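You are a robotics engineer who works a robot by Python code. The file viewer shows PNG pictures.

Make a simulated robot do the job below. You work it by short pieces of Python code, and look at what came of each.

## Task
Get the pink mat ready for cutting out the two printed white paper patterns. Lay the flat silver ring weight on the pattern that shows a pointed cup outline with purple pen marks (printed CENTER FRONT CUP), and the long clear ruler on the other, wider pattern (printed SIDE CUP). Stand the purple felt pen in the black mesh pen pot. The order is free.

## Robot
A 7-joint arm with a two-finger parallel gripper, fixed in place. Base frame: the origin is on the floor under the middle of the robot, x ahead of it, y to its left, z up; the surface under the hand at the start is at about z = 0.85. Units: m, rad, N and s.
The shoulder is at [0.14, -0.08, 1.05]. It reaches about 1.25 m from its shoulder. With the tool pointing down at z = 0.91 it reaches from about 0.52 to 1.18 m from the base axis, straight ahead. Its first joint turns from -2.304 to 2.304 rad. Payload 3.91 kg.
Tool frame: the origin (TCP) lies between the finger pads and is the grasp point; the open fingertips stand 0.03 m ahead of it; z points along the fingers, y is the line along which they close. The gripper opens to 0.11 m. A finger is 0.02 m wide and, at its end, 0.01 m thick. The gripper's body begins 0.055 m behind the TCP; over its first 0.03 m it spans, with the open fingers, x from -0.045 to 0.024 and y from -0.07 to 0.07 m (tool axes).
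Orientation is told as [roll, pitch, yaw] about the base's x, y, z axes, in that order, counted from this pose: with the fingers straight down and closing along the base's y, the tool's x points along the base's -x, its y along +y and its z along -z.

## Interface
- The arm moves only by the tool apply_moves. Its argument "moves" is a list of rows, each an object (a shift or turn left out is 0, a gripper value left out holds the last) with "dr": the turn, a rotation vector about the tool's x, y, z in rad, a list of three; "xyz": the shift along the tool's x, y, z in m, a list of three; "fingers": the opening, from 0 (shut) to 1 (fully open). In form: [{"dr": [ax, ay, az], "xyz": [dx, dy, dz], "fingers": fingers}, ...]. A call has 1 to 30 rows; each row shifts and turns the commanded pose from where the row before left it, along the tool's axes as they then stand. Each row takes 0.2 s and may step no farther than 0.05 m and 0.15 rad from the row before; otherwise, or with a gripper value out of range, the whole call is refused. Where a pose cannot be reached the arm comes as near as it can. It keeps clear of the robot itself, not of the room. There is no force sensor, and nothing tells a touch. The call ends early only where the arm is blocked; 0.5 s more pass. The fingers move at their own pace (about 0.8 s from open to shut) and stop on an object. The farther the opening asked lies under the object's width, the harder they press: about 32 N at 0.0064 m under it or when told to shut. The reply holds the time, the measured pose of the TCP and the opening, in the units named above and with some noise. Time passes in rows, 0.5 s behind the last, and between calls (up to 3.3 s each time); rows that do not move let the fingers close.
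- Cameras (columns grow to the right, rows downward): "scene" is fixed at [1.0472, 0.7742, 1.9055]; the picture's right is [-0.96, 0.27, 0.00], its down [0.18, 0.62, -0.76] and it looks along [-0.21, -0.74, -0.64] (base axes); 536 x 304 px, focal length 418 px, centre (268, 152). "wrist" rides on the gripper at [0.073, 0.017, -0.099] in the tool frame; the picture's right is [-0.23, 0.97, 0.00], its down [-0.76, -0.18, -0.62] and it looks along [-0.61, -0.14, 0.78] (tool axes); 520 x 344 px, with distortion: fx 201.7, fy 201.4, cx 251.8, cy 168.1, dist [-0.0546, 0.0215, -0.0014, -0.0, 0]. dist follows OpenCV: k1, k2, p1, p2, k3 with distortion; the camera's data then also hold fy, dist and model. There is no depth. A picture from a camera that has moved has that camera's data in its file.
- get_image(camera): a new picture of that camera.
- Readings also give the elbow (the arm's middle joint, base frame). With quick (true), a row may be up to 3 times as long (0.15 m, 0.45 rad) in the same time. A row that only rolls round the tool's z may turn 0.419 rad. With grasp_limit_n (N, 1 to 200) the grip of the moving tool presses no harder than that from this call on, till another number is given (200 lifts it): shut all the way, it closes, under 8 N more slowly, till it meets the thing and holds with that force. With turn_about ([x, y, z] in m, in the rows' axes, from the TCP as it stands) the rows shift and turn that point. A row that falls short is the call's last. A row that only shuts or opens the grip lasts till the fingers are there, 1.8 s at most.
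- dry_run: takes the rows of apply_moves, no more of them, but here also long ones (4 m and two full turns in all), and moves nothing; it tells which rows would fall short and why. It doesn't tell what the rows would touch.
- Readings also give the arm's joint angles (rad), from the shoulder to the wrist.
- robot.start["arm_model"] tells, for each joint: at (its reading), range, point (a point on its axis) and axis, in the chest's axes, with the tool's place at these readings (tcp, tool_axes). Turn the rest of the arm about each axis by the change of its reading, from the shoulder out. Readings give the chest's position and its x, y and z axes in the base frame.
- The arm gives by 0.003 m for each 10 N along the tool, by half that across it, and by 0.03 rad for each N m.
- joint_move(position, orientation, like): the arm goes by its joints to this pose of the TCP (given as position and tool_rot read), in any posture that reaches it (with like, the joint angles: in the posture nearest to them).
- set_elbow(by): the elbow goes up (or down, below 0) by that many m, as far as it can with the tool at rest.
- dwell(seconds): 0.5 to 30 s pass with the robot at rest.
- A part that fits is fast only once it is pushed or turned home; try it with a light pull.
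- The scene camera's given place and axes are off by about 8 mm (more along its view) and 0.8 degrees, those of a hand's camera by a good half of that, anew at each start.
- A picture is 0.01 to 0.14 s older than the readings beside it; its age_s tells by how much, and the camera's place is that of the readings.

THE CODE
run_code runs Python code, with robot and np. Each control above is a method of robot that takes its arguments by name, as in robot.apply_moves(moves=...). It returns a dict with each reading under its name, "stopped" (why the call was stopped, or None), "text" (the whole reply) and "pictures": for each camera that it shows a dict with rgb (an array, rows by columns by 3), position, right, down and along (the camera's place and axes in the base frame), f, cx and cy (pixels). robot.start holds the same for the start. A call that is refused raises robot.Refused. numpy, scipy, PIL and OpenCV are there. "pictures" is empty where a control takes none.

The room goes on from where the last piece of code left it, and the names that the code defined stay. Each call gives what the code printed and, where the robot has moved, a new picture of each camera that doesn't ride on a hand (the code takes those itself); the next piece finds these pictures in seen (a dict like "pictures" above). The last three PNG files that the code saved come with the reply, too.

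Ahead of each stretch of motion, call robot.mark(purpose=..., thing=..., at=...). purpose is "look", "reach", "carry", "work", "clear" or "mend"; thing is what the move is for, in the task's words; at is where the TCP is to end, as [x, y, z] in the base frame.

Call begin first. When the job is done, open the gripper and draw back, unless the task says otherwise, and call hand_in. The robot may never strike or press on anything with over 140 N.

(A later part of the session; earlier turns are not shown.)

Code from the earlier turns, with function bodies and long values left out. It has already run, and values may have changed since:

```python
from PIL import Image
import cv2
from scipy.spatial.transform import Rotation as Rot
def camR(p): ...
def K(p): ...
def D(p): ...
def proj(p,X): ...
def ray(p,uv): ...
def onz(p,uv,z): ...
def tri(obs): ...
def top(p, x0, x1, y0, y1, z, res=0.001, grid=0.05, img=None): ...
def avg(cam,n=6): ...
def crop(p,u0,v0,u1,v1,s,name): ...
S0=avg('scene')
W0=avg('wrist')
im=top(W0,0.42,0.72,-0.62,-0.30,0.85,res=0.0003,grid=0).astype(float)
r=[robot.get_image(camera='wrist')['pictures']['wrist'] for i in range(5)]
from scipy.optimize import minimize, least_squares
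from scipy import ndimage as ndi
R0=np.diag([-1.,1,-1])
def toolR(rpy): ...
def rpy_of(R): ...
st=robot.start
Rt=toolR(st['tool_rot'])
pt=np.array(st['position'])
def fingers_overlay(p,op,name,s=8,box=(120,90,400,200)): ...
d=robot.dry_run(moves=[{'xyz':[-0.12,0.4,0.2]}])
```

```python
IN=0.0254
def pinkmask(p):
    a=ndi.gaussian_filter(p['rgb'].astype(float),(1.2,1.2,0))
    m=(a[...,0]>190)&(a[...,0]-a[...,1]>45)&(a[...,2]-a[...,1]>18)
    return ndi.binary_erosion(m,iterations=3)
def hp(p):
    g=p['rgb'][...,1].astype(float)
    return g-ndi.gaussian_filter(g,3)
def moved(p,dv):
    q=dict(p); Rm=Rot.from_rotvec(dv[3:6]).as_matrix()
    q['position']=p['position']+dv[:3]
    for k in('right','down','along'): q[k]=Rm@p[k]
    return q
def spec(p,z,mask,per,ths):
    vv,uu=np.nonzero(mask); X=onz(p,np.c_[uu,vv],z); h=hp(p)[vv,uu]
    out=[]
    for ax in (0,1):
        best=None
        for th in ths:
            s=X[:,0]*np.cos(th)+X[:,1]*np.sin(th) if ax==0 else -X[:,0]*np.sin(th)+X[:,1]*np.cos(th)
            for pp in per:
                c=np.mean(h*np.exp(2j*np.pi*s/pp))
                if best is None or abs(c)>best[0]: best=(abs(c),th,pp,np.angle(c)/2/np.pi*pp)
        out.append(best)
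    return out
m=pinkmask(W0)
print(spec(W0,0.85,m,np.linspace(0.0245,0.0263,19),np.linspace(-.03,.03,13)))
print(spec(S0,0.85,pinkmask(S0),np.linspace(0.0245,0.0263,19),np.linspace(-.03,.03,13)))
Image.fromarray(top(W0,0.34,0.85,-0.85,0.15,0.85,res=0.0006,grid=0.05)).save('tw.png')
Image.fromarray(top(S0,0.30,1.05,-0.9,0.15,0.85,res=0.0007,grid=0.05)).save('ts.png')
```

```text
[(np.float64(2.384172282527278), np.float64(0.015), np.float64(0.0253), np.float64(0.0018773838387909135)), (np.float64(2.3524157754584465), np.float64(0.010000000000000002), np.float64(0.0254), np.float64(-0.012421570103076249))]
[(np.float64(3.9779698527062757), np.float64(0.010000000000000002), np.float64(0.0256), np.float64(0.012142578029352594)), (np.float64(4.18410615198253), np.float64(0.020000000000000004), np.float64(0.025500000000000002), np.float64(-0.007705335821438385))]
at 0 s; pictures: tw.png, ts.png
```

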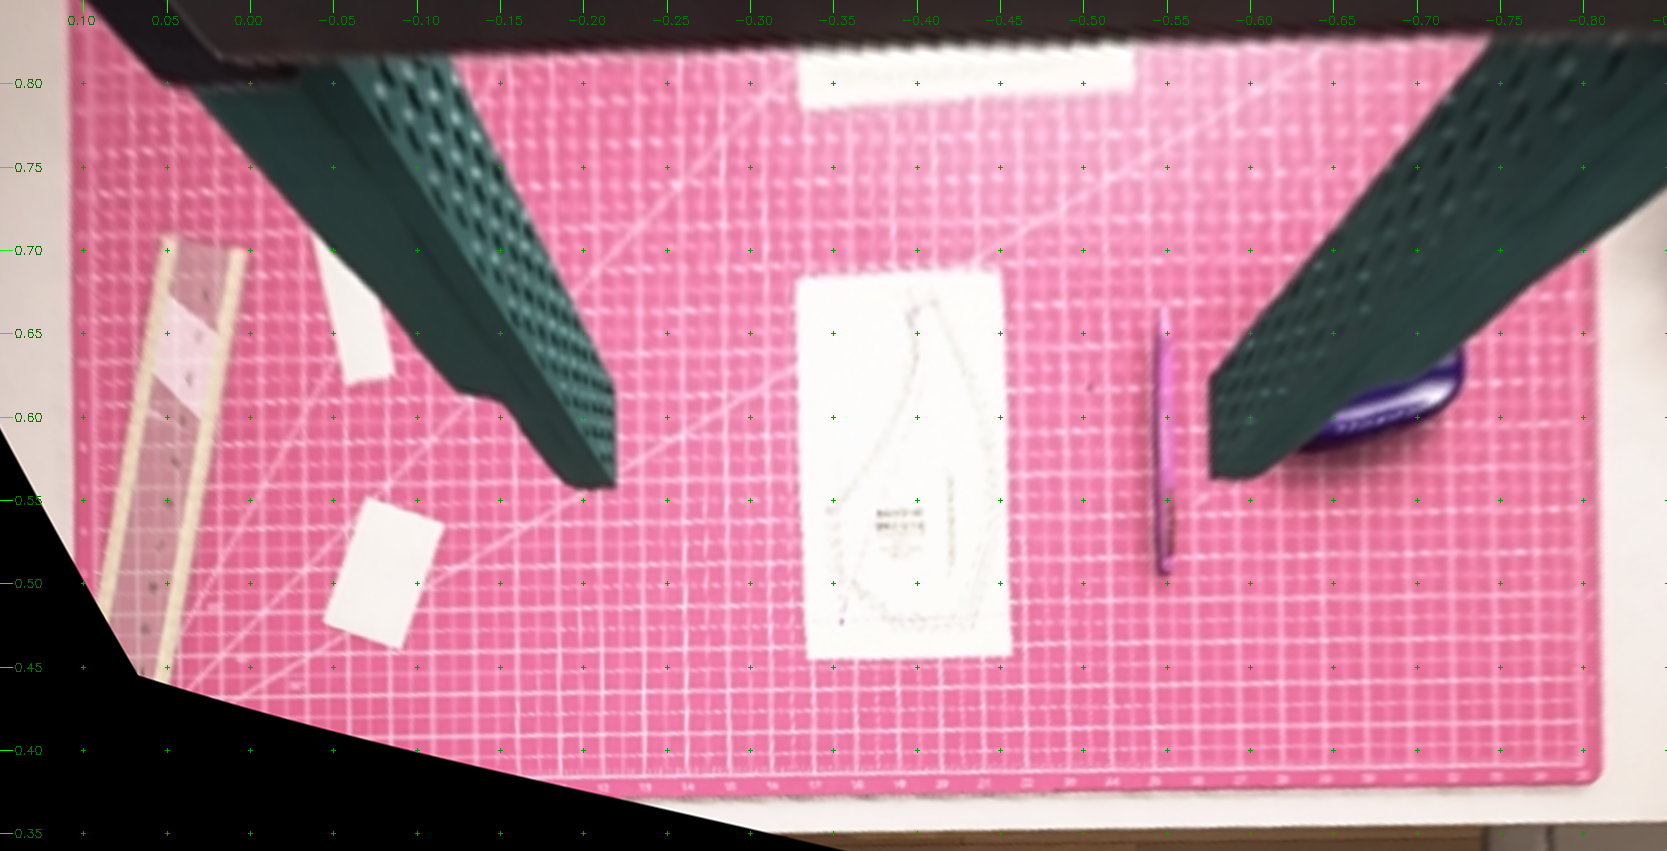

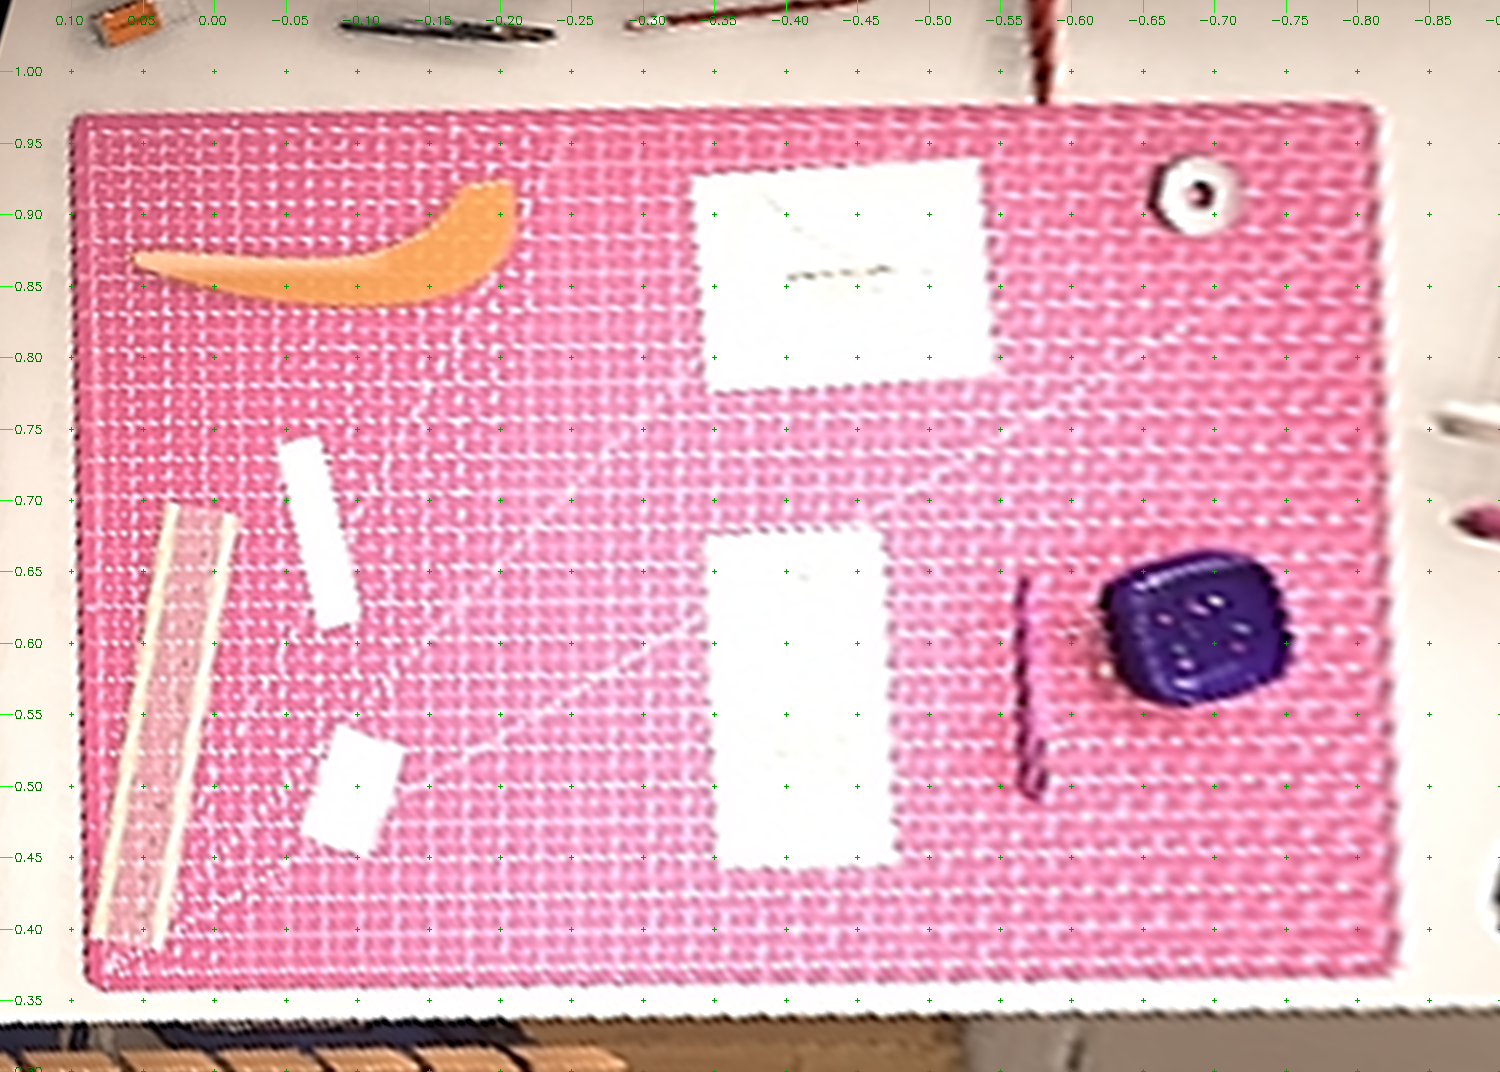

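```python
# mat frame: origin at grid corner near robot/left, axes like base, z up, plane z=0
def to_mat(p,M):
    Rm=Rot.from_euler('z',M[3]).as_matrix(); q=dict(p)
    q['position']=Rm.T@(p['position']-M[:3])
    for k in('right','down','along'): q[k]=Rm.T@p[k]
    return q
def gridfit(q,mask=None,harm=(1,),verbose=True,maxd=10):
    if mask is None: mask=pinkmask(q)
    vv,uu=np.nonzero(mask); h=hp(q)[vv,uu]
    d=ray(q,np.c_[uu,vv]); X0=onz(q,np.c_[uu,vv],0)
    ok=(X0[:,0]>0.005)&(X0[:,0]<23*IN-.005)&(X0[:,1]<-0.005)&(X0[:,1]>-35*IN+.005)&(np.linalg.norm(X0-q['position'],axis=1)<maxd)
    d=d[ok];h=h[ok]; c=X0[ok].mean(0)
    def sc(v,H):
        Rm=Rot.from_rotvec(v[3:]*0.003).as_matrix()
        o=c+Rm@(q['position']-c)+v[:3]*0.001; dd=d@Rm.T
        X=o+dd*(-o[2]/dd[:,2])[:,None]
        return -sum(np.mean(h*(np.cos(2*np.pi*k*X[:,0]/IN)+np.cos(2*np.pi*k*X[:,1]/IN))) for k in H)
    v=np.zeros(6)
    for H in [(1,)]+([harm] if harm!=(1,) else []):
        r=minimize(sc,v,args=(H,),method='BFGS',options={'gtol':1e-5}); v=r.x
    Rm=Rot.from_rotvec(v[3:]*0.003).as_matrix(); o=dict(q)
    o['position']=c+Rm@(q['position']-c)+v[:3]*0.001
    for k in('right','down','along'): o[k]=Rm@q[k]
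    if verbose: print('score',round(-r.fun,2),'shift',np.round(v[:3],2),'dpos mm',np.round((o['position']-q['position'])*1e3,2),'rot mrad',np.round(v[3:]*3,2))
    return o
def ortho(p):
    U,_,Vt=np.linalg.svd(camR(p)); Rm=U@Vt
    p['right'],p['down'],p['along']=Rm; return p
ortho(W0); ortho(S0)
M=np.array([0.3805,0.0930,0.85,0.0125])
Wm0=gridfit(to_mat(W0,M),harm=(1,2,3))
Ms=np.array([0.371,0.078,0.85,0.0125])
Sm0=gridfit(to_mat(S0,Ms))
print(Wm0['position'],Sm0['position'])
def gridoverlay(q,name,res=0.0006):
    im=top(q,-0.03,0.62,-0.92,0.03,0,res=res,grid=0)
    for i in range(0,24):
        for j in range(0,36):
            if (i%5==0 or i==23) and j%5==0: cv2.drawMarker(im,(int(round((0.03+j*IN)/res)),int(round((0.62-i*IN)/res))),(0,120,0),cv2.MARKER_CROSS,9,1)
    Image.fromarray(im).save(name)
gridoverlay(Wm0,'tw.png'); gridoverlay(Sm0,'ts.png')
```

```text
score 20.73 shift [ 0.26 -0.29 -0.52] dpos mm [-0.65 -2.45 -1.  ] rot mrad [ 5.21 -2.21  0.  ]
score 7.82 shift [-2.05 -3.34 -4.28] dpos mm [-13.47  -1.79  -1.72] rot mrad [-1.1  -9.78  1.03]
[-0.02906822 -0.44342465  0.41379688] [0.67138175 0.68590626 1.05378347]
at 0 s; pictures: tw.png, ts.png
```

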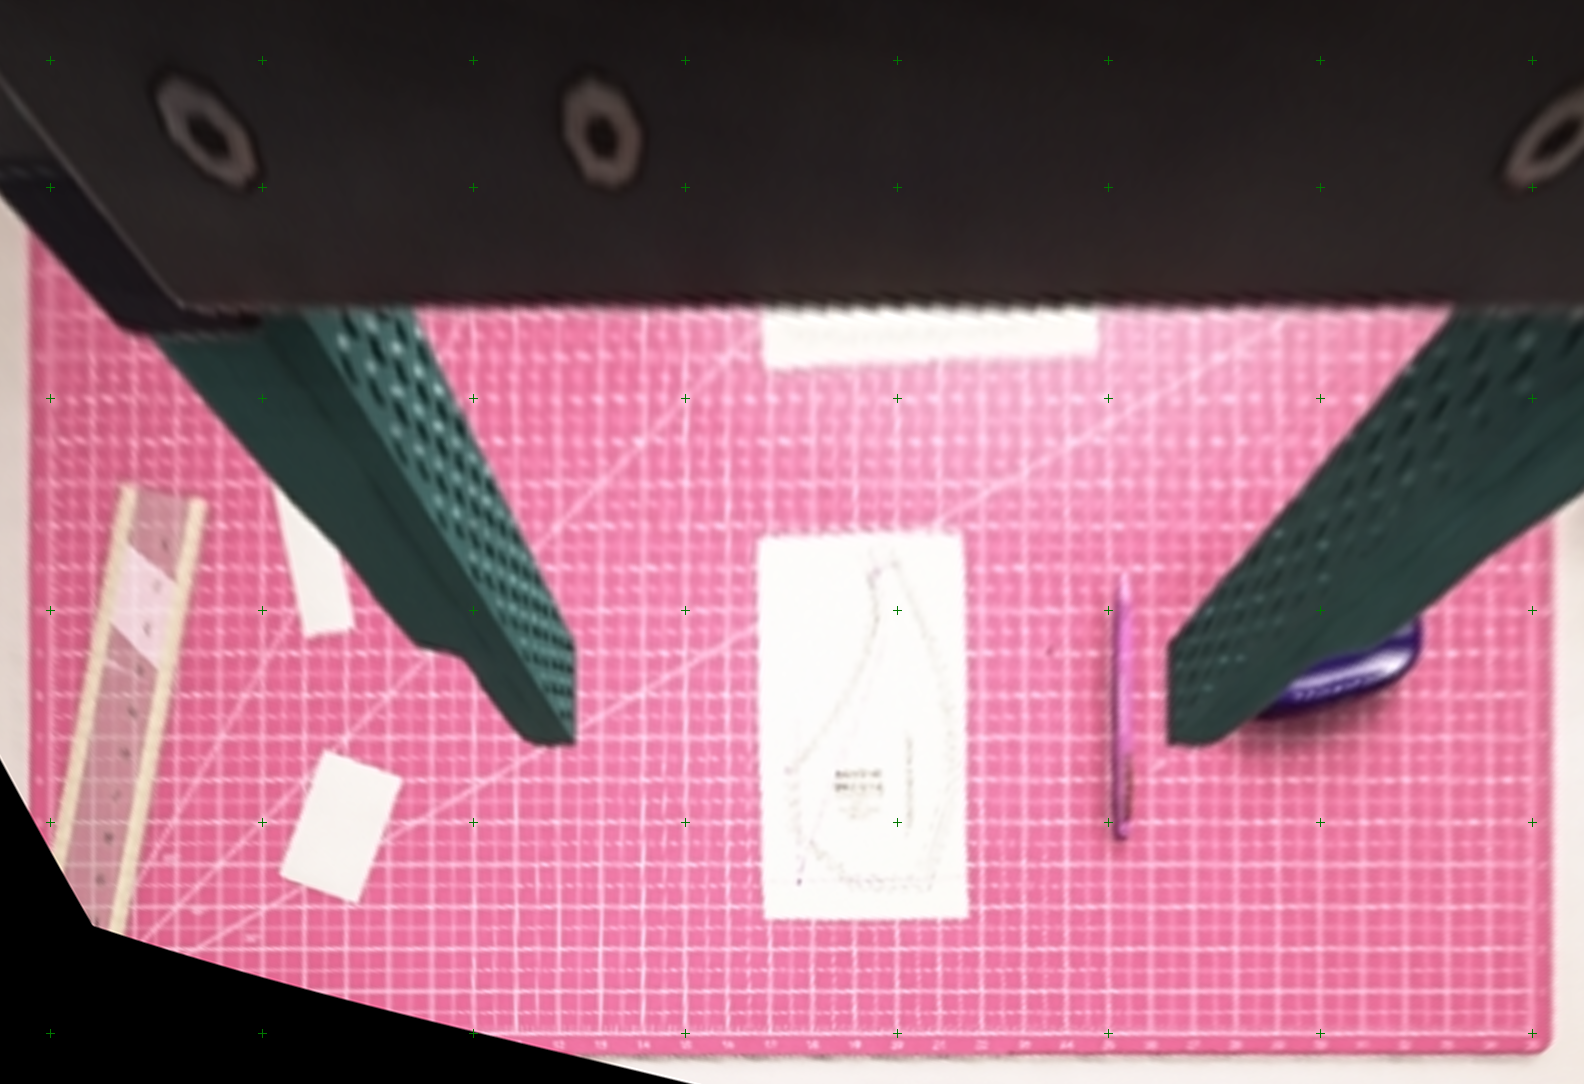

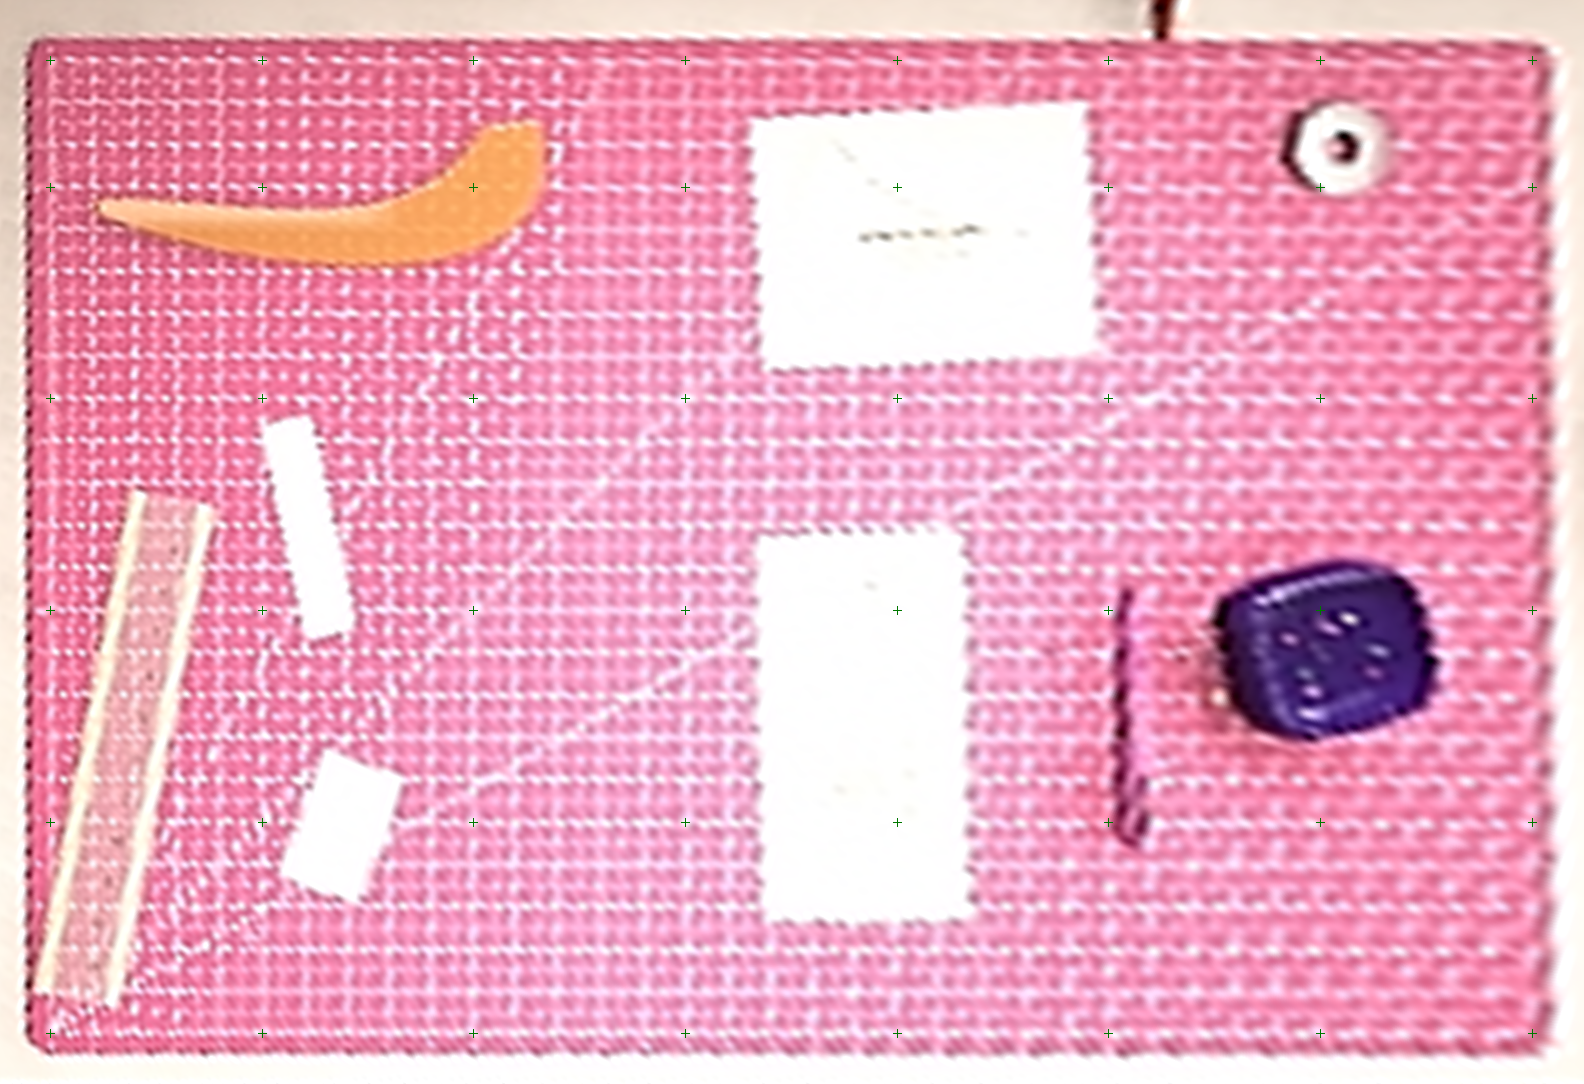

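```python
camT_p=np.array([0.073,0.017,-0.099])
camT_R=camR(W0)@toolR([0,0,0])   # refined below from the readings
print('nominal cam axes in tool',np.round(camR(W0)@Rt,4))
camT_R=camR(W0)@Rt
def tool_from_cam(p):
    R=camR(p).T@camT_R
    return p['position']-R@camT_p,R
views=[dict(tp=0.5*(tool_from_cam(W0)[0]+pt),tR=Rt,m=Wm0)]
tips=[(0.11,-1,+1,(178.8,142.6)),(0.11,-1,-1,(189.5,162.4)),(0.11,1,1,(331.1,108.1)),(0.11,1,-1,(331.4,132.7))]
def cam_of(x,tp,tR,base):
    q=dict(base); Rc=camT_R@Rot.from_rotvec(x[3:6]).as_matrix().T
    q['position']=tp+tR@(camT_p+x[:3]); q['right'],q['down'],q['along']=Rc@tR.T
    return q
def calib():
    def res(x):
        r=[x[:3]/0.004,x[3:6]/0.008]
        for v in views:
            q=to_mat(cam_of(x,v['tp'],v['tR'],W0),x[6:10])
            r.append((q['position']-v['m']['position'])/0.0008)
            r.append(Rot.from_matrix(camR(q).T@camR(v['m'])).as_rotvec()/0.0015)
        q=cam_of(x,np.zeros(3),np.eye(3),W0)
        for op,sy,sx,uv in tips:
            r.append((proj(q,[sx*x[10],sy*op/2,0.03])[0]-uv)/0.6)
        return np.concatenate(r)
    s=least_squares(res,np.r_[np.zeros(6),M,0.0095],x_scale=0.001)
    sd=np.sqrt(np.diag(np.linalg.inv(s.jac.T@s.jac)))
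    print('cam d',np.round(s.x[:6]*1e3,2),'mat',np.round(s.x[6:10],4),'+-',np.round(sd[6:10],4),'hw',round(s.x[10],4),'cost',round(s.cost,1))
    return s.x
XC=calib(); M=XC[6:10]
def m2b(a,b,z=0): return M[:3]+Rot.from_euler('z',M[3]).apply([a,b,z])
def from_mat(q):
    Rm=Rot.from_euler('z',M[3]).as_matrix(); o=dict(q); o['position']=Rm@q['position']+M[:3]
    for k in('right','down','along'): o[k]=Rm@q[k]
    return o
print('ruler',m2b(0.1715,-0.0456),'side',m2b(0.478,-0.5256))

from scipy.interpolate import CubicSpline
from scipy.spatial.transform import Slerp, RotationSpline
CMD={'p':views[0]['tp'].copy(),'R':toolR([0,0,0]),'f':1.0}
def plan(wps,f=None,fspan=(0,1),v=0.046,w=0.135,acc=0.016,end=0.006,start=None):
    """wps: list of (pos,R); corners are rounded; eases in and out."""
    c=start or CMD
    P=[c['p']]+[np.array(a,float) for a,_ in wps]; Rs=[c['R']]+[b for _,b in wps]
    seg=[max(np.linalg.norm(P[i+1]-P[i]),Rot.from_matrix(Rs[i].T@Rs[i+1]).magnitude()*v/w,1e-6) for i in range(len(wps))]
    s=np.r_[0,np.cumsum(seg)]; L=s[-1]; n=max(int(L/0.0005),10); t=np.linspace(0,L,n+1)
    Pd=np.stack([np.interp(t,s,np.array(P)[:,k]) for k in range(3)],1)
    Q=Slerp(s,Rot.from_matrix(np.array(Rs)))(t).as_quat()
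    for i in range(1,len(Q)):
        if Q[i]@Q[i-1]<0: Q[i]*=-1
    A=np.c_[Pd,Q]; B=A.copy()
    for i in range(1,len(s)-1):
        r=min(seg[i-1]*(0.8 if i==1 else .5),seg[i]*(0.8 if i==len(s)-2 else .5),0.07)
        sel=np.nonzero(abs(t-s[i])<r)[0]
        if len(sel)<3: continue
        a,b=A[sel[0]],A[sel[-1]]; m=A[np.argmin(abs(t-s[i]))]; u=np.linspace(0,1,len(sel))[:,None]
        B[sel]=(1-u)**2*a+2*u*(1-u)*m+u*u*b
    RR=Rot.from_quat(B[:,3:]); 
    ds=np.maximum(np.linalg.norm(np.diff(B[:,:3],axis=0),axis=1),(RR[:-1].inv()*RR[1:]).magnitude()*v/w)
    S=np.r_[0,np.cumsum(ds+1e-9)]; L=S[-1]
    sp=np.minimum(v,np.minimum(np.sqrt(end**2+2*acc*S),np.sqrt(end**2+2*acc*0.7*(L-S))))
    T=np.r_[0,np.cumsum(np.diff(S)/(0.5*(sp[1:]+sp[:-1])))]; N=max(1,int(np.ceil(T[-1])))
    tt=np.linspace(0,T[-1],N+1)[1:]
    C=np.stack([np.interp(tt,T,B[:,k]) for k in range(7)],1)
    rows=[];p,R=c['p'],c['R'];poses=[]
    for i,x in enumerate(C):
        Rn=Rot.from_quat(x[3:]).as_matrix()
        row={'xyz':(R.T@(x[:3]-p)).tolist(),'dr':Rot.from_matrix(R.T@Rn).as_rotvec().tolist()}
        if f is not None:
            u=np.clip(((i+1)/N-fspan[0])/(fspan[1]-fspan[0]),0,1)
            if (i+1)/N>=fspan[0]: row['fingers']=float(f)
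        rows.append(row); p,R=x[:3],Rn; poses.append((p,R))
    return rows,poses
LAST={}
def show(r):
    LAST.update(r)
    print('t',r['time_s'],'pos',r['position'],'rot',r['tool_rot'],'open',r['opening'],'stopped',r['stopped'])
    print('  cmd',np.round(CMD['p'],4),np.round(rpy_of(CMD['R']),3),'err mm',np.round((np.array(r['position'])-CMD['p'])*1e3,1),'elbow',r['elbow'],'q',r['joint angles'])
def run(rows,poses,**kw):
    assert len(rows)<=30,len(rows)
    r=robot.apply_moves(moves=rows,**kw)
    CMD['p'],CMD['R']=poses[-1]
    for x in rows:
        if 'fingers' in x: CMD['f']=x['fingers']
    show(r); return r
def Rz(deg,pitch=0): return Rot.from_euler('z',deg,degrees=True).as_matrix()@Rot.from_euler('y',pitch,degrees=True).as_matrix()@R0
def dry(wps,start=None):
    c=start or CMD; p,R=c['p'],c['R']; rows=[]
    for a,b in wps:
        a=np.array(a,float); rows.append({'xyz':(R.T@(a-p)).tolist(),'dr':Rot.from_matrix(R.T@b).as_rotvec().tolist()}); p,R=a,b
    print(robot.dry_run(moves=rows)['text'])
rc=m2b(0.1715,-0.0456); sc_=m2b(0.478,-0.5256)
dry([([rc[0],rc[1],0.94],Rz(-10.3)),([rc[0],rc[1],0.88],Rz(-10.3)),([rc[0],rc[1],0.94],Rz(-10.3)),([sc_[0],sc_[1],0.93],Rz(-86)),([sc_[0],sc_[1],0.88],Rz(-86)),([sc_[0],sc_[1],0.92],Rz(-86)),([0.92,-0.67,0.92],Rz(-60)),([0.92,-0.67,0.88],Rz(-60)),([0.92,-0.67,0.92],Rz(-60)),([0.56,-0.39,0.92],Rz(0)),([0.56,-0.39,0.88],Rz(0)),([0.63,-0.55,0.88],Rz(0,25)),([0.63,-0.55,0.98],Rz(0,25)),([1.15,-0.11,1.12],Rz(0,-65)),([1.15,-0.11,0.98],Rz(0,-65))])
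```

```text
nominal cam axes in tool [[-0.2274  0.9738 -0.0023]
 [-0.7623 -0.1795 -0.6218]
 [-0.6059 -0.1397  0.7832]]
cam d [-0.87 -2.21  0.8  -5.14 -2.08  8.61] mat [0.3848 0.0933 0.8504 0.0039] +- [0.0021 0.0009 0.001  0.0042] hw 0.0095 cost 1.2
ruler [0.55649423 0.04837859 0.85036493] side [ 0.86485963 -0.43042516  0.85036493]
every row is in reach
at 0 s; pictures: scene
```

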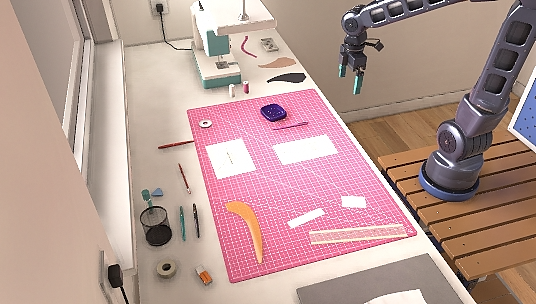

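```python
yawR=-10.98+np.degrees(M[3])
robot.mark(purpose='reach',thing='long clear ruler',at=[float(rc[0]),float(rc[1]),0.8805])
rows,poses=plan([([rc[0],rc[1],0.985],Rz(yawR)),([rc[0],rc[1],0.92],Rz(yawR))],f=0.07/0.11,fspan=(0.3,1))
print(len(rows))
r=run(rows,poses)
def look(fit=True,n=4):
    p=ortho(avg('wrist',n)); tp,tR=tool_from_cam(p)
    print('tool from cam',np.round(tp,4),np.round(rpy_of(tR),4))
    p['tp'],p['tR']=tp,tR
    q=cam_of(XC,tp,tR,p)
    return q
W1=look()
Wm1=gridfit(to_mat(W1,M),harm=(1,2,3))
crop(W1,0,0,520,344,3,'w.png')
Image.fromarray(top(Wm1,0.0,0.36,-0.22,0.08,0,res=0.0003,grid=0.0254*2)).save('tw.png')
```

```text
14
t 3.7 pos [0.5596, 0.0498, 0.9193] rot [-0.002, 0.003, -0.189] open 0.0699 stopped None
  cmd [0.5565 0.0484 0.92  ] [ 0.     0.    -0.188] err mm [ 3.1  1.4 -0.7] elbow [0.269, 0.1574, 1.5216] q [1.936, -0.478, 2.108, 2.435, 0.777, 0.599, -0.267]
tool from cam [0.5585 0.0488 0.9181] [-0.0053  0.0033 -0.1875]
score 14.31 shift [-1.95  0.43  0.64] dpos mm [-1.77  0.15  1.  ] rot mrad [ 2.04 -0.89 -1.74]
at 4 s; pictures: scene, w.png, tw.png
```

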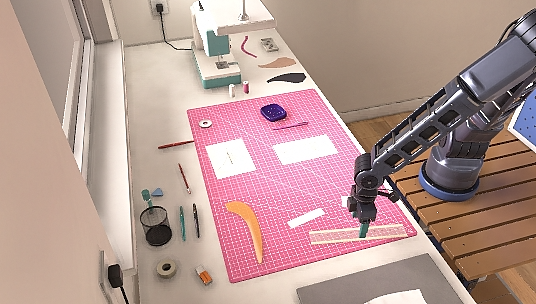

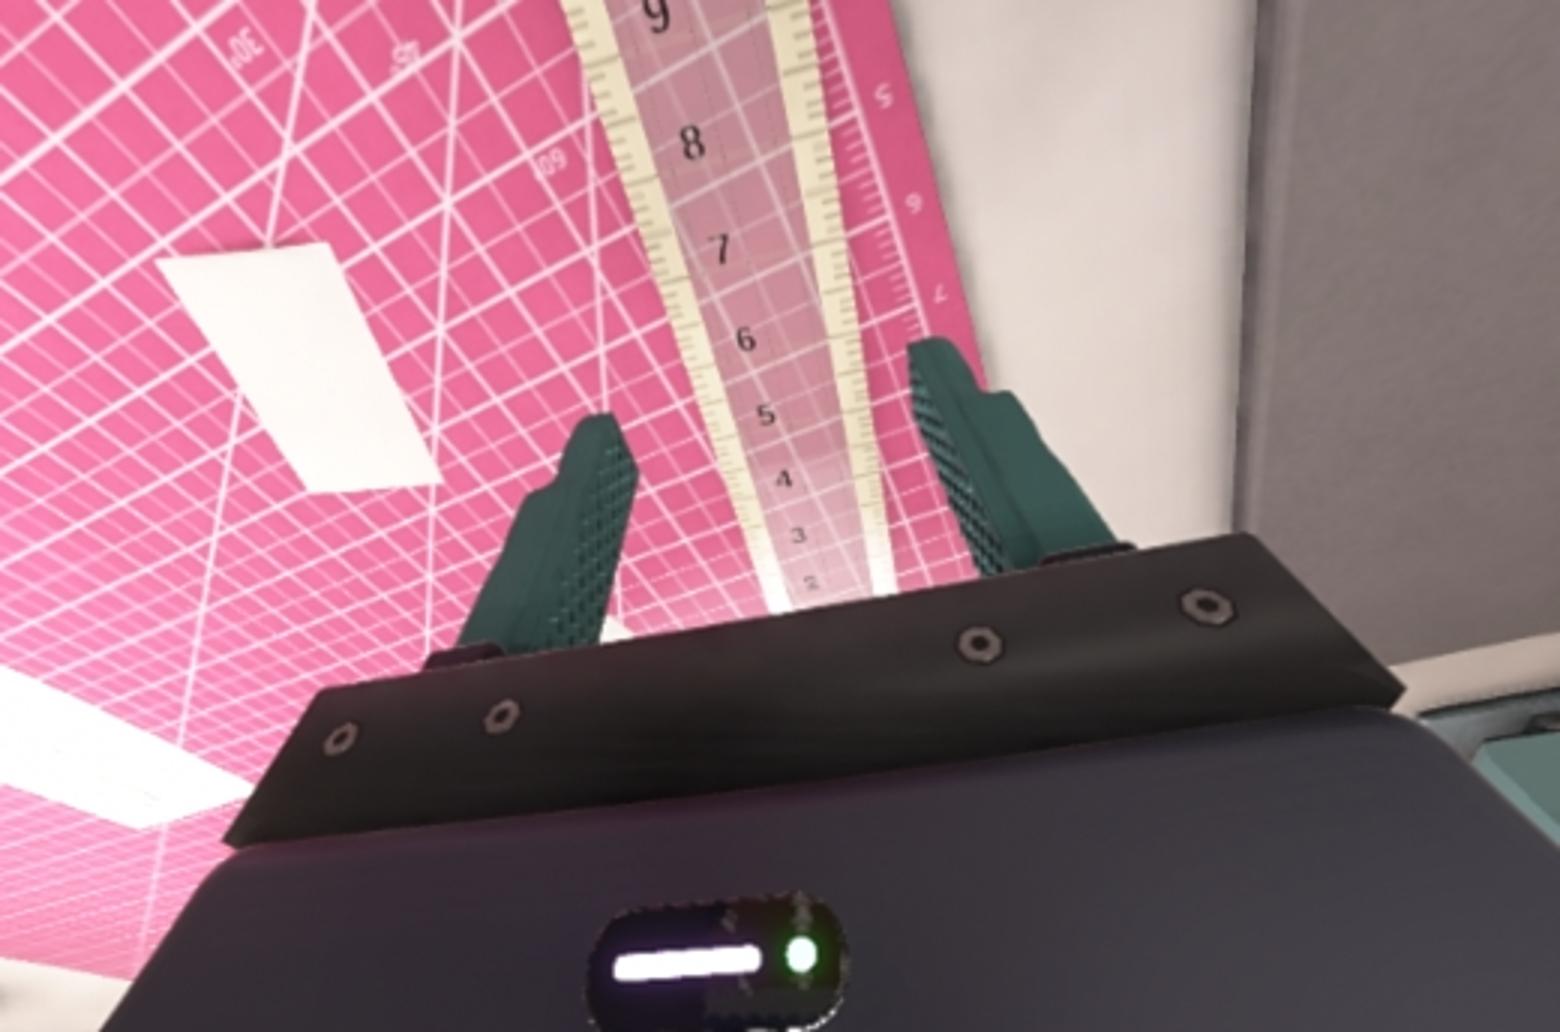

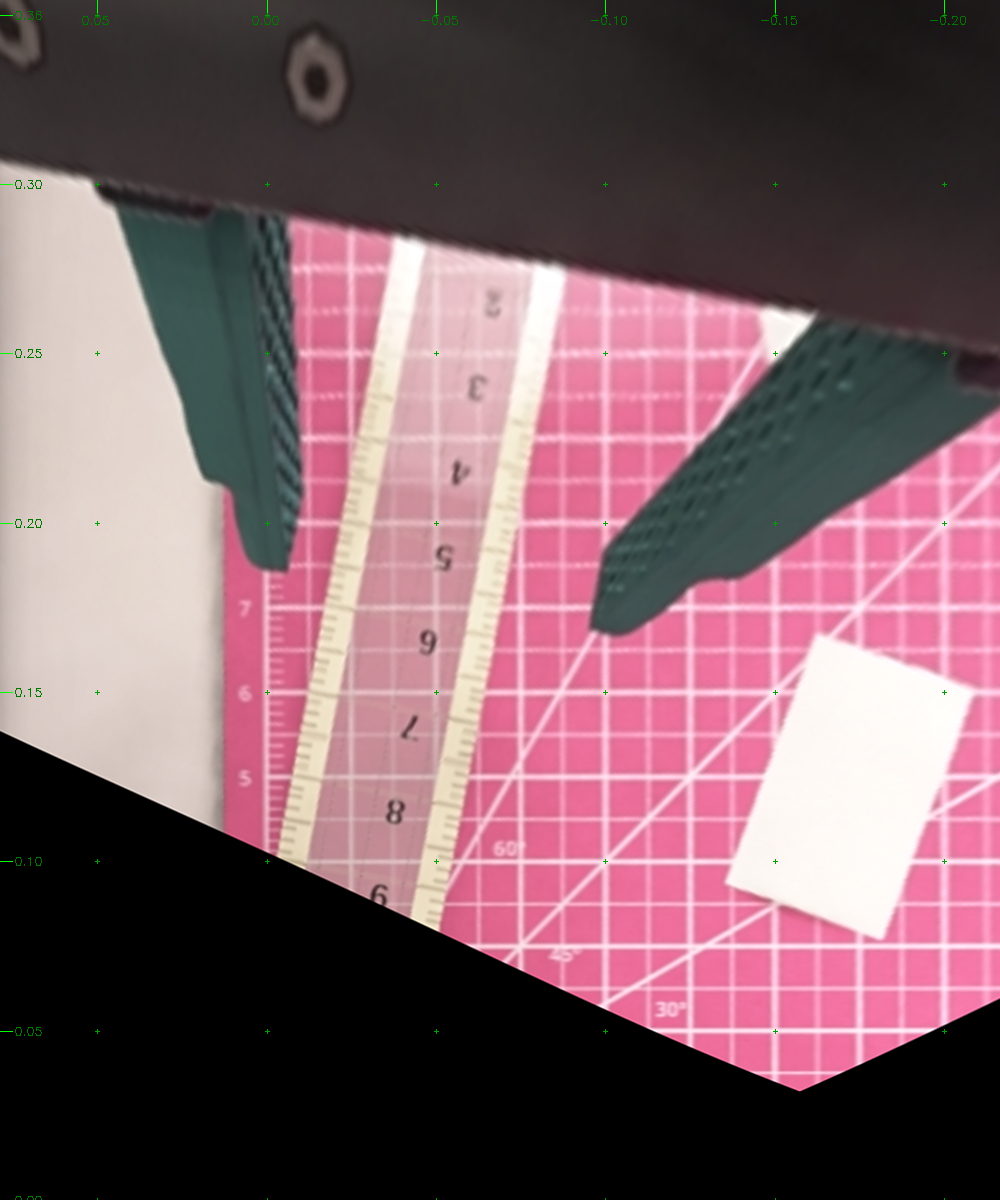

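```python
views.append(dict(tp=0.5*(W1['tp']+np.array(LAST['position'])),tR=Rot.from_matrix([W1['tR'],toolR(LAST['tool_rot'])]).mean().as_matrix(),m=Wm1))
XC=calib(); M=XC[6:10]
def tool_in_mat(qm):
    c=cam_of(XC,np.zeros(3),np.eye(3),W0)
    R=camR(qm).T@camR(c); return qm['position']-R@c['position'],R
for qm in (Wm0,Wm1):
    p,R=tool_in_mat(qm); print(np.round(p,4),np.round(rpy_of(R),4),'base',np.round(m2b(*p),4))
W1c=cam_of(XC,W1['tp'],W1['tR'],W1)
fingers_overlay(W1c,0.0699,'f1.png',9,(170,100,340,180))
def edges_along(qm,z,c,ang,span,half=0.04,step=0.01):
    u=np.array([np.cos(ang),np.sin(ang)]); n=np.array([-u[1],u[0]]); out=[]
    t=np.arange(-half,half,0.0001)
    for s in np.arange(span[0],span[1],step):
        prof=0
        for ds in np.linspace(-.004,.004,17):
            X=c+np.outer(t,n)+(s+ds)*u; uv=proj(qm,np.c_[X,np.full(len(X),z)])
            prof=prof+ndi.map_coordinates(qm['rgb'][...,1].astype(float),[uv[:,1],uv[:,0]],order=1)/17
        g=ndi.gaussian_filter1d(prof,4,order=1)
        a=(t>-0.03)&(t<-0.02); b=(t>0.02)&(t<0.03)
        out.append((s,t[a][np.argmax(g[a])],t[b][np.argmin(g[b])]))
    return np.array(out)
e=edges_along(Wm1,0.003,np.array([0.1729,-0.0424]),np.radians(-11),(-0.06,0.09))
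print(np.round(e*1e3,1)); print(np.polyfit(e[:,0],e[:,1:].mean(1),1))
```

```text
cam d [-0.91 -1.95  0.85 -5.31 -2.22 12.07] mat [3.868e-01 9.380e-02 8.501e-01 7.000e-04] +- [0.0009 0.0007 0.0008 0.0022] hw 0.0095 cost 2.4
[ 0.0431 -0.4587  0.3157] [-0.0011 -0.0009 -0.0014] base [ 0.4302 -0.3649  1.1658]
[ 0.1718 -0.0449  0.0688] [-0.0033  0.003  -0.1897] base [0.5586 0.049  0.9189]
[[-60.  -25.7  25.3]
 [-50.  -25.7  25.3]
 [-40.  -25.6  25.4]
 [-30.  -25.7  25.4]
 [-20.  -25.7  25.2]
 [-10.  -25.7  25.4]
 [  0.  -25.6  25.5]
 [ 10.  -25.7  25.5]
 [ 20.  -25.6  25.4]
 [ 30.  -25.4  25.5]
 [ 40.  -26.2  26.1]
 [ 50.  -25.7  25.3]
 [ 60.  -25.5  25.5]
 [ 70.  -25.6  25.5]
 [ 80.  -25.7  25.6]]
[ 0.00114286 -0.0001181 ]
at 4 s; pictures: f1.png
```

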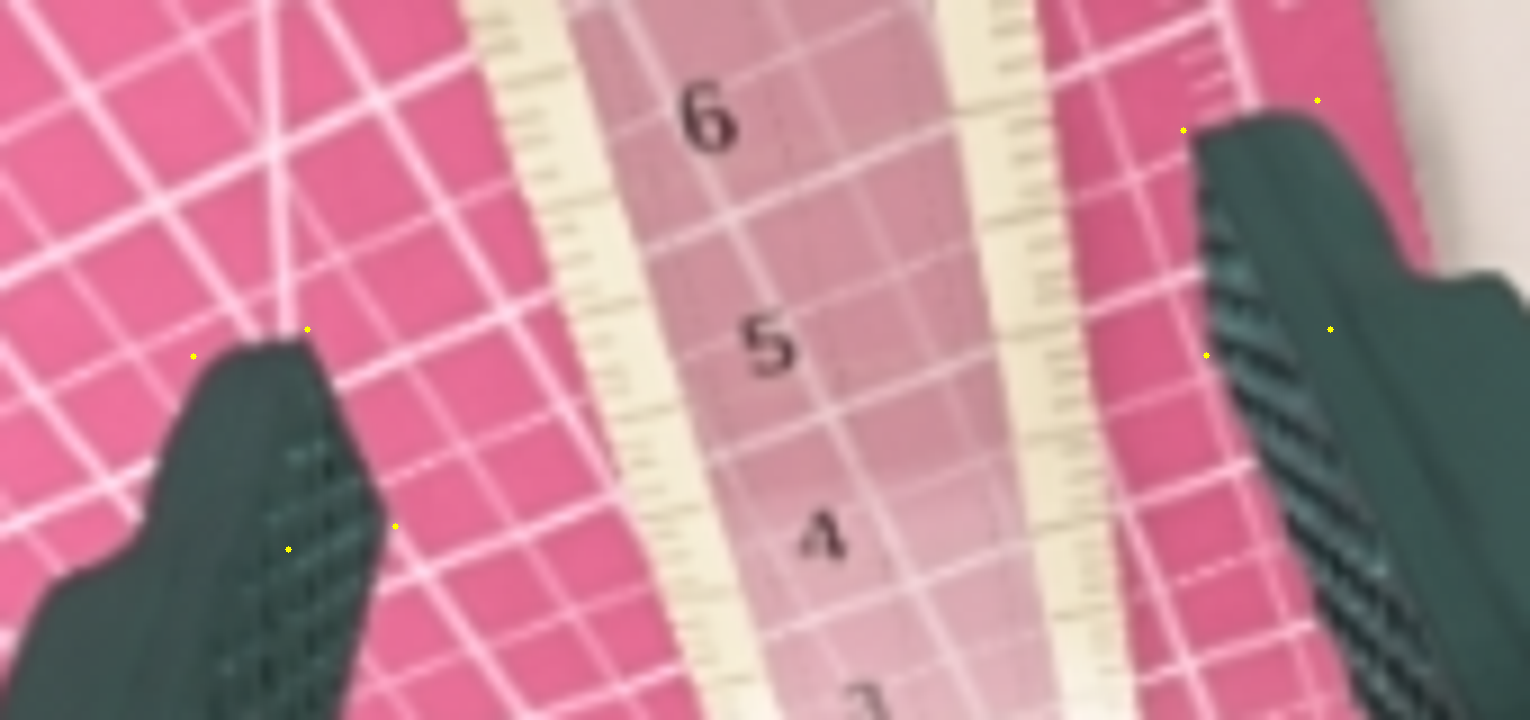

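```python
def delta_to(qm,target):
    p,R=tool_in_mat(qm); return Rot.from_euler('z',M[3]).apply(np.array(target)-p)
tgt=CMD['p']+delta_to(Wm1,[0.1729,-0.0425,0.0302])
print(tgt)
robot.mark(purpose='reach',thing='long clear ruler',at=[0.5597,0.0514,0.8803])
rows,poses=plan([(tgt+[0,0,0.018],CMD['R']),(tgt,CMD['R'])],acc=0.005,end=0.002)
print(len(rows))
r=run(rows,poses)
def look2(harm=(1,2,3),**kw):
    W=look(); qm=gridfit(to_mat(W,M),harm=harm,**kw); p,R=tool_in_mat(qm)
    print('tool in mat',np.round(p,4),np.round(rpy_of(R),4),'base',np.round(m2b(*p),4)); return W,qm
W2,Wm2=look2()
crop(W2,0,0,520,344,3,'w.png')
```

```text
[0.55759129 0.05081183 0.88137166]
6
t 5.2 pos [0.5594, 0.0517, 0.8824] rot [0.0, 0.001, -0.189] open 0.0698 stopped None
  cmd [0.5576 0.0508 0.8814] [ 0.     0.    -0.188] err mm [1.8 0.9 1. ] elbow [0.2926, 0.2124, 1.4831] q [1.936, -0.607, 2.101, 2.443, 1.011, 0.621, -0.471]
tool from cam [0.5582 0.0509 0.8837] [-0.0033  0.0009 -0.188 ]
score 11.13 shift [ 0.3   0.75 -0.96] dpos mm [ 0.61  0.55 -0.63] rot mrad [ 1.77  1.16 -0.94]
tool in mat [ 0.1719 -0.0424  0.0328] [-0.0017  0.0024 -0.1895] base [0.5587 0.0515 0.8829]
at 5 s; pictures: scene, w.png
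```

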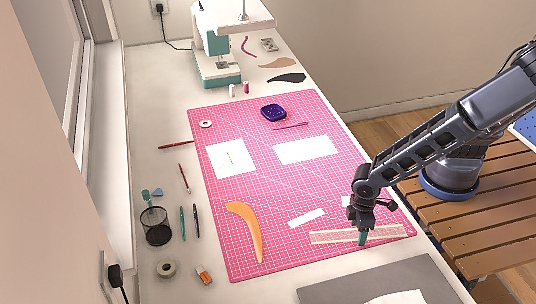

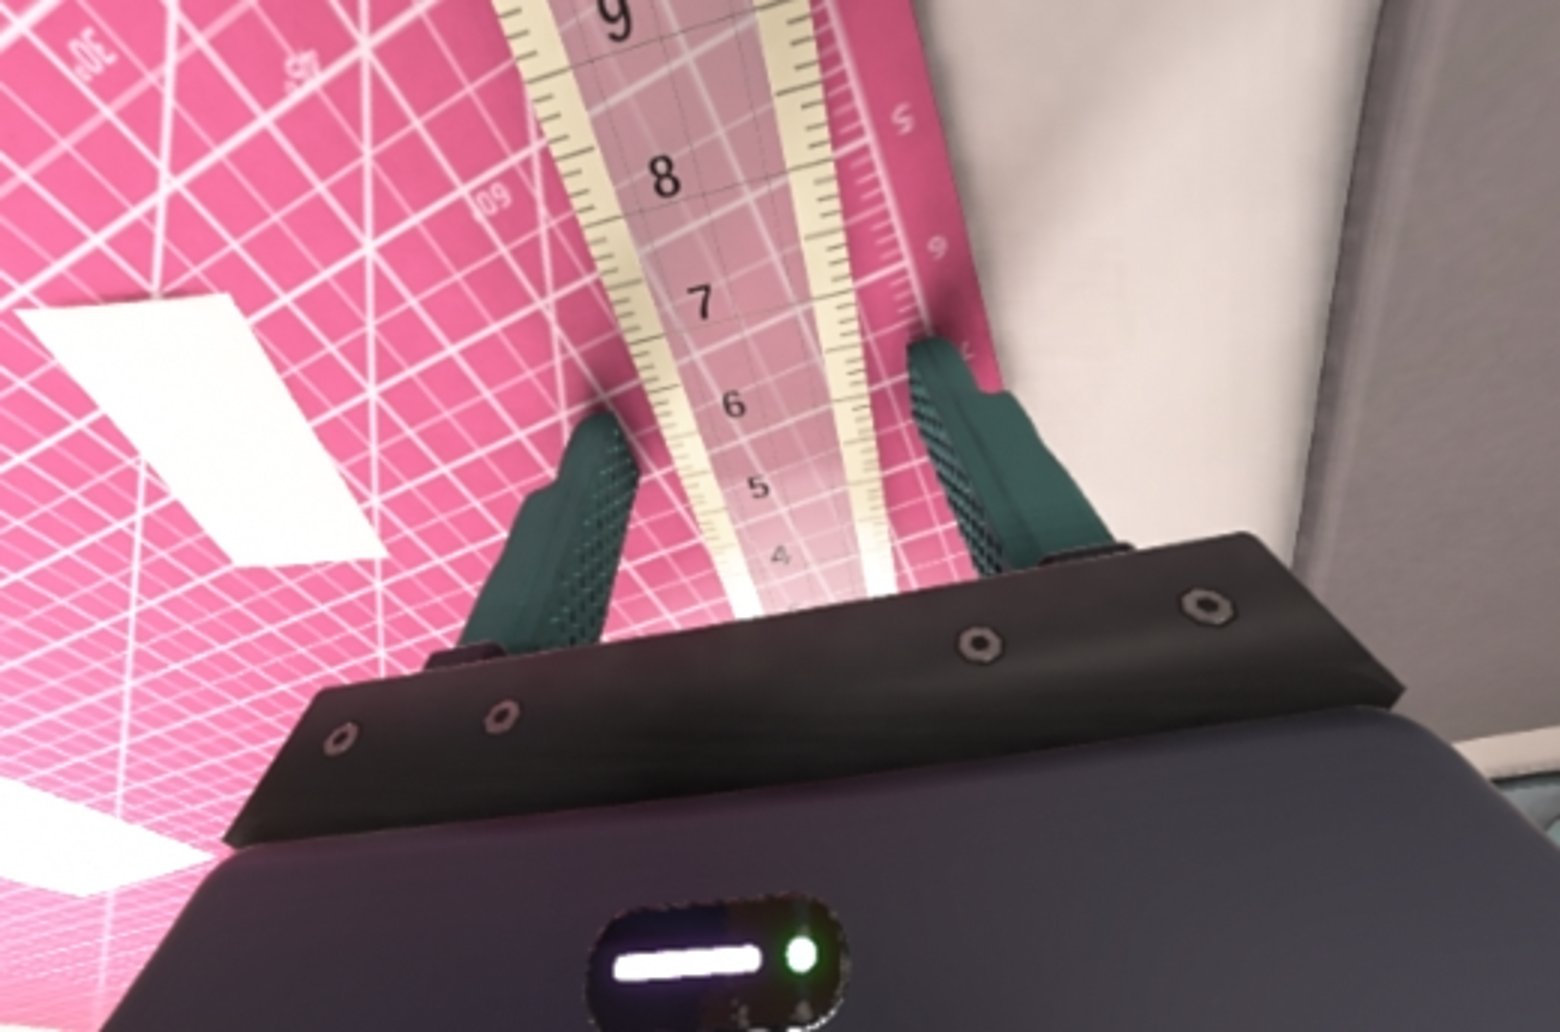

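```python
def finger_edges(W,op):
    q=cam_of(XC,np.zeros(3),np.eye(3),W); out=[]
    for sg in(-1,1):
        t=np.arange(-0.004,0.004,0.00005); ys=[]
        for x in np.linspace(-0.006,0.006,13):
            uv=proj(q,np.c_[np.full(len(t),x),sg*(op/2+t),np.full(len(t),0.03)])
            pr=ndi.map_coordinates(W['rgb'][...,0].astype(float),[uv[:,1],uv[:,0]],order=3)
            hi=np.median(pr[(t>-0.0028)&(t<-0.0014)]); lo=np.median(pr[t>0.002]); i=np.nonzero(pr>(hi+lo)/2)[0][-1]
            ys.append(t[i])
        out.append((np.mean(ys)*1e3,np.std(ys)*1e3))
    t=np.arange(0.006,0.014,0.00005)
    for sg in(-1,1):
        xs=[]
        for y in np.linspace(0.0015,0.004,6):
            uv=proj(q,np.c_[t,np.full(len(t),sg*(op/2+y)),np.full(len(t),0.03)])
            pr=ndi.map_coordinates(W['rgb'][...,0].astype(float),[uv[:,1],uv[:,0]],order=3)
            hi=np.median(pr[(t>0.0108)&(t<0.012)]); lo=np.median(pr[t<0.0075]); xs.append(t[np.nonzero(pr>(hi+lo)/2)[0][0]])
        out.append((np.mean(xs)*1e3,np.std(xs)*1e3))
    return np.round(out,2).tolist()
print(finger_edges(W0,0.11)); print(finger_edges(W1,0.0699)); print(finger_edges(W2,0.0699))
def tool_top(W,z,box=(-0.03,0.03,-0.07,0.07),res=0.0001):
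    q=cam_of(XC,np.zeros(3),np.eye(3),W); return top(q,*box,z,res=res,grid=0.01)
Image.fromarray(np.vstack([tool_top(W0,0.03),tool_top(W2,0.03)])).save('f1.png')
W3,Wm3=look2()
```

```text
[[-0.28, 0.05], [-0.02, 0.08], [9.72, 0.13], [9.79, 0.07]]
[[0.13, 0.05], [0.3, 0.16], [9.73, 0.14], [9.84, 0.1]]
[[-0.57, 0.29], [0.07, 0.13], [10.07, 0.06], [10.02, 0.15]]
tool from cam [0.5582 0.0509 0.8837] [-0.0033  0.0009 -0.188 ]
score 11.08 shift [ 0.31  0.75 -0.97] dpos mm [ 0.63  0.55 -0.63] rot mrad [ 1.74  1.23 -0.92]
tool in mat [ 0.1719 -0.0424  0.0328] [-0.0018  0.0025 -0.1895] base [0.5587 0.0515 0.8829]
at 5 s; pictures: f1.png
```

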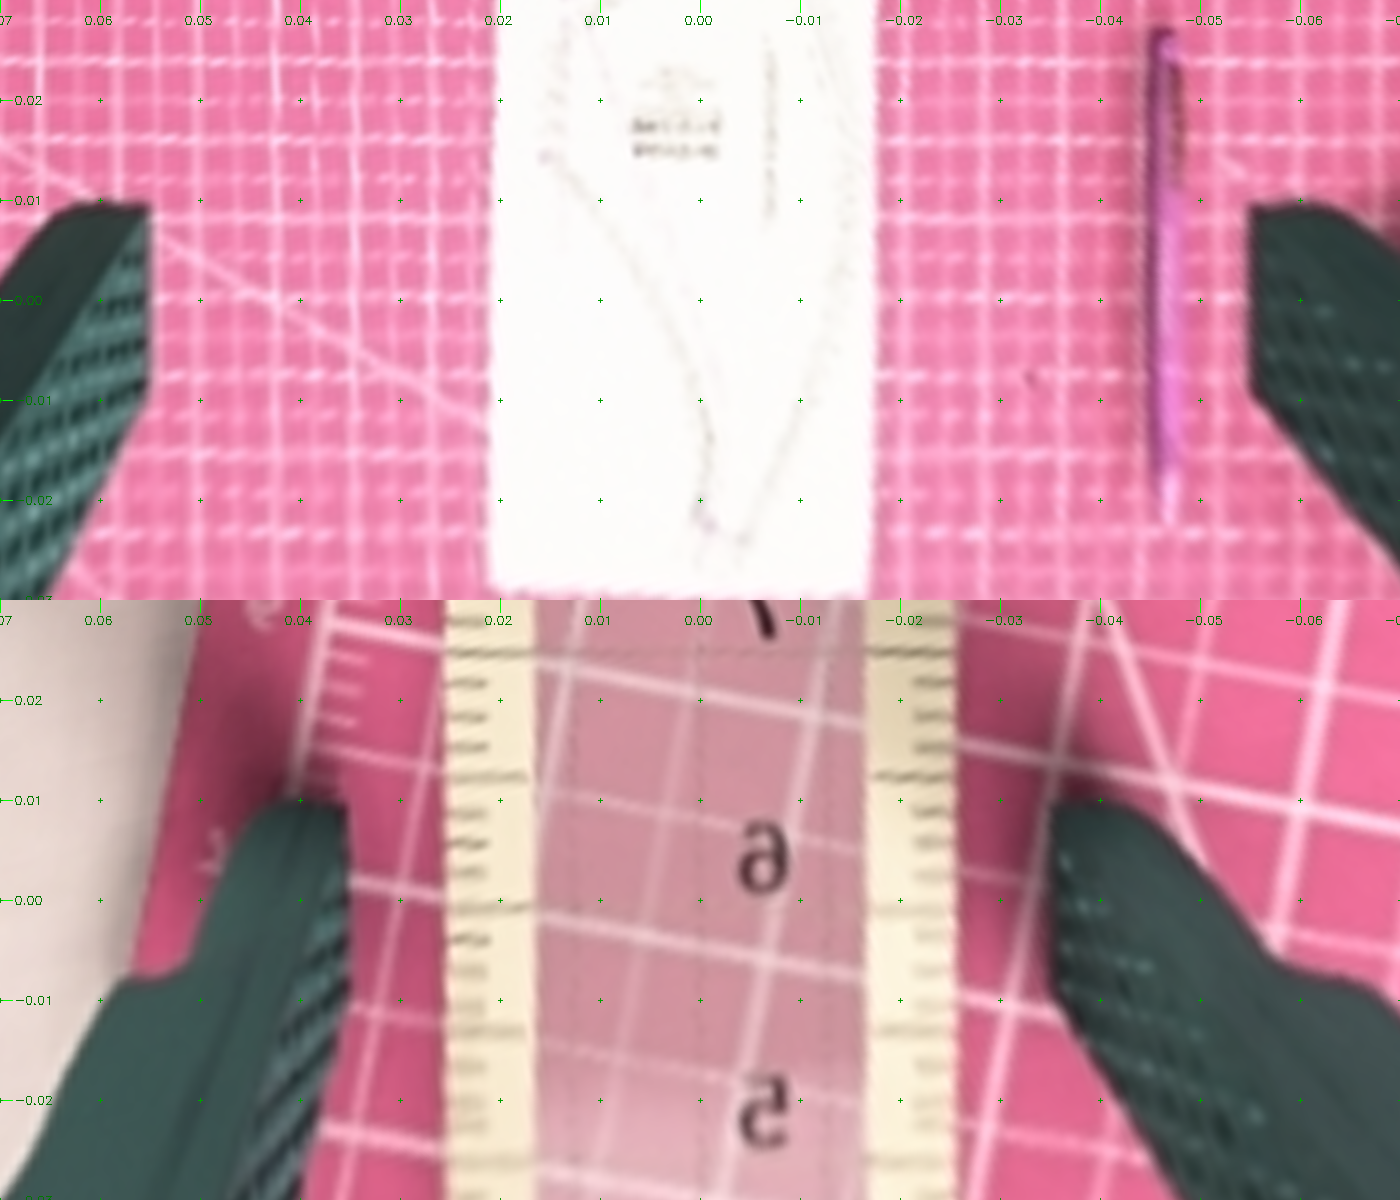

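```python
tgt=CMD['p']+[0,0,-0.002]
rows,poses=plan([(tgt,CMD['R'])],acc=0.005,end=0.002)
r=run(rows,poses)
W3,Wm3=look2()
```

```text
t 5.6 pos [0.5594, 0.0516, 0.8824] rot [-0.001, -0.001, -0.189] open 0.0698 stopped None
  cmd [0.5576 0.0508 0.8794] [ 0.     0.    -0.188] err mm [1.8 0.8 3. ] elbow [0.2926, 0.2124, 1.4831] q [1.936, -0.607, 2.101, 2.443, 1.014, 0.62, -0.475]
tool from cam [0.5582 0.0509 0.8837] [-0.0029 -0.0006 -0.1877]
score 10.98 shift [ 0.27  0.88 -0.94] dpos mm [ 0.43  0.69 -0.64] rot mrad [ 1.59  0.57 -0.5 ]
tool in mat [ 0.1717 -0.0422  0.0329] [-0.0014  0.0002 -0.1889] base [0.5585 0.0517 0.883 ]
at 6 s; pictures: scene
```

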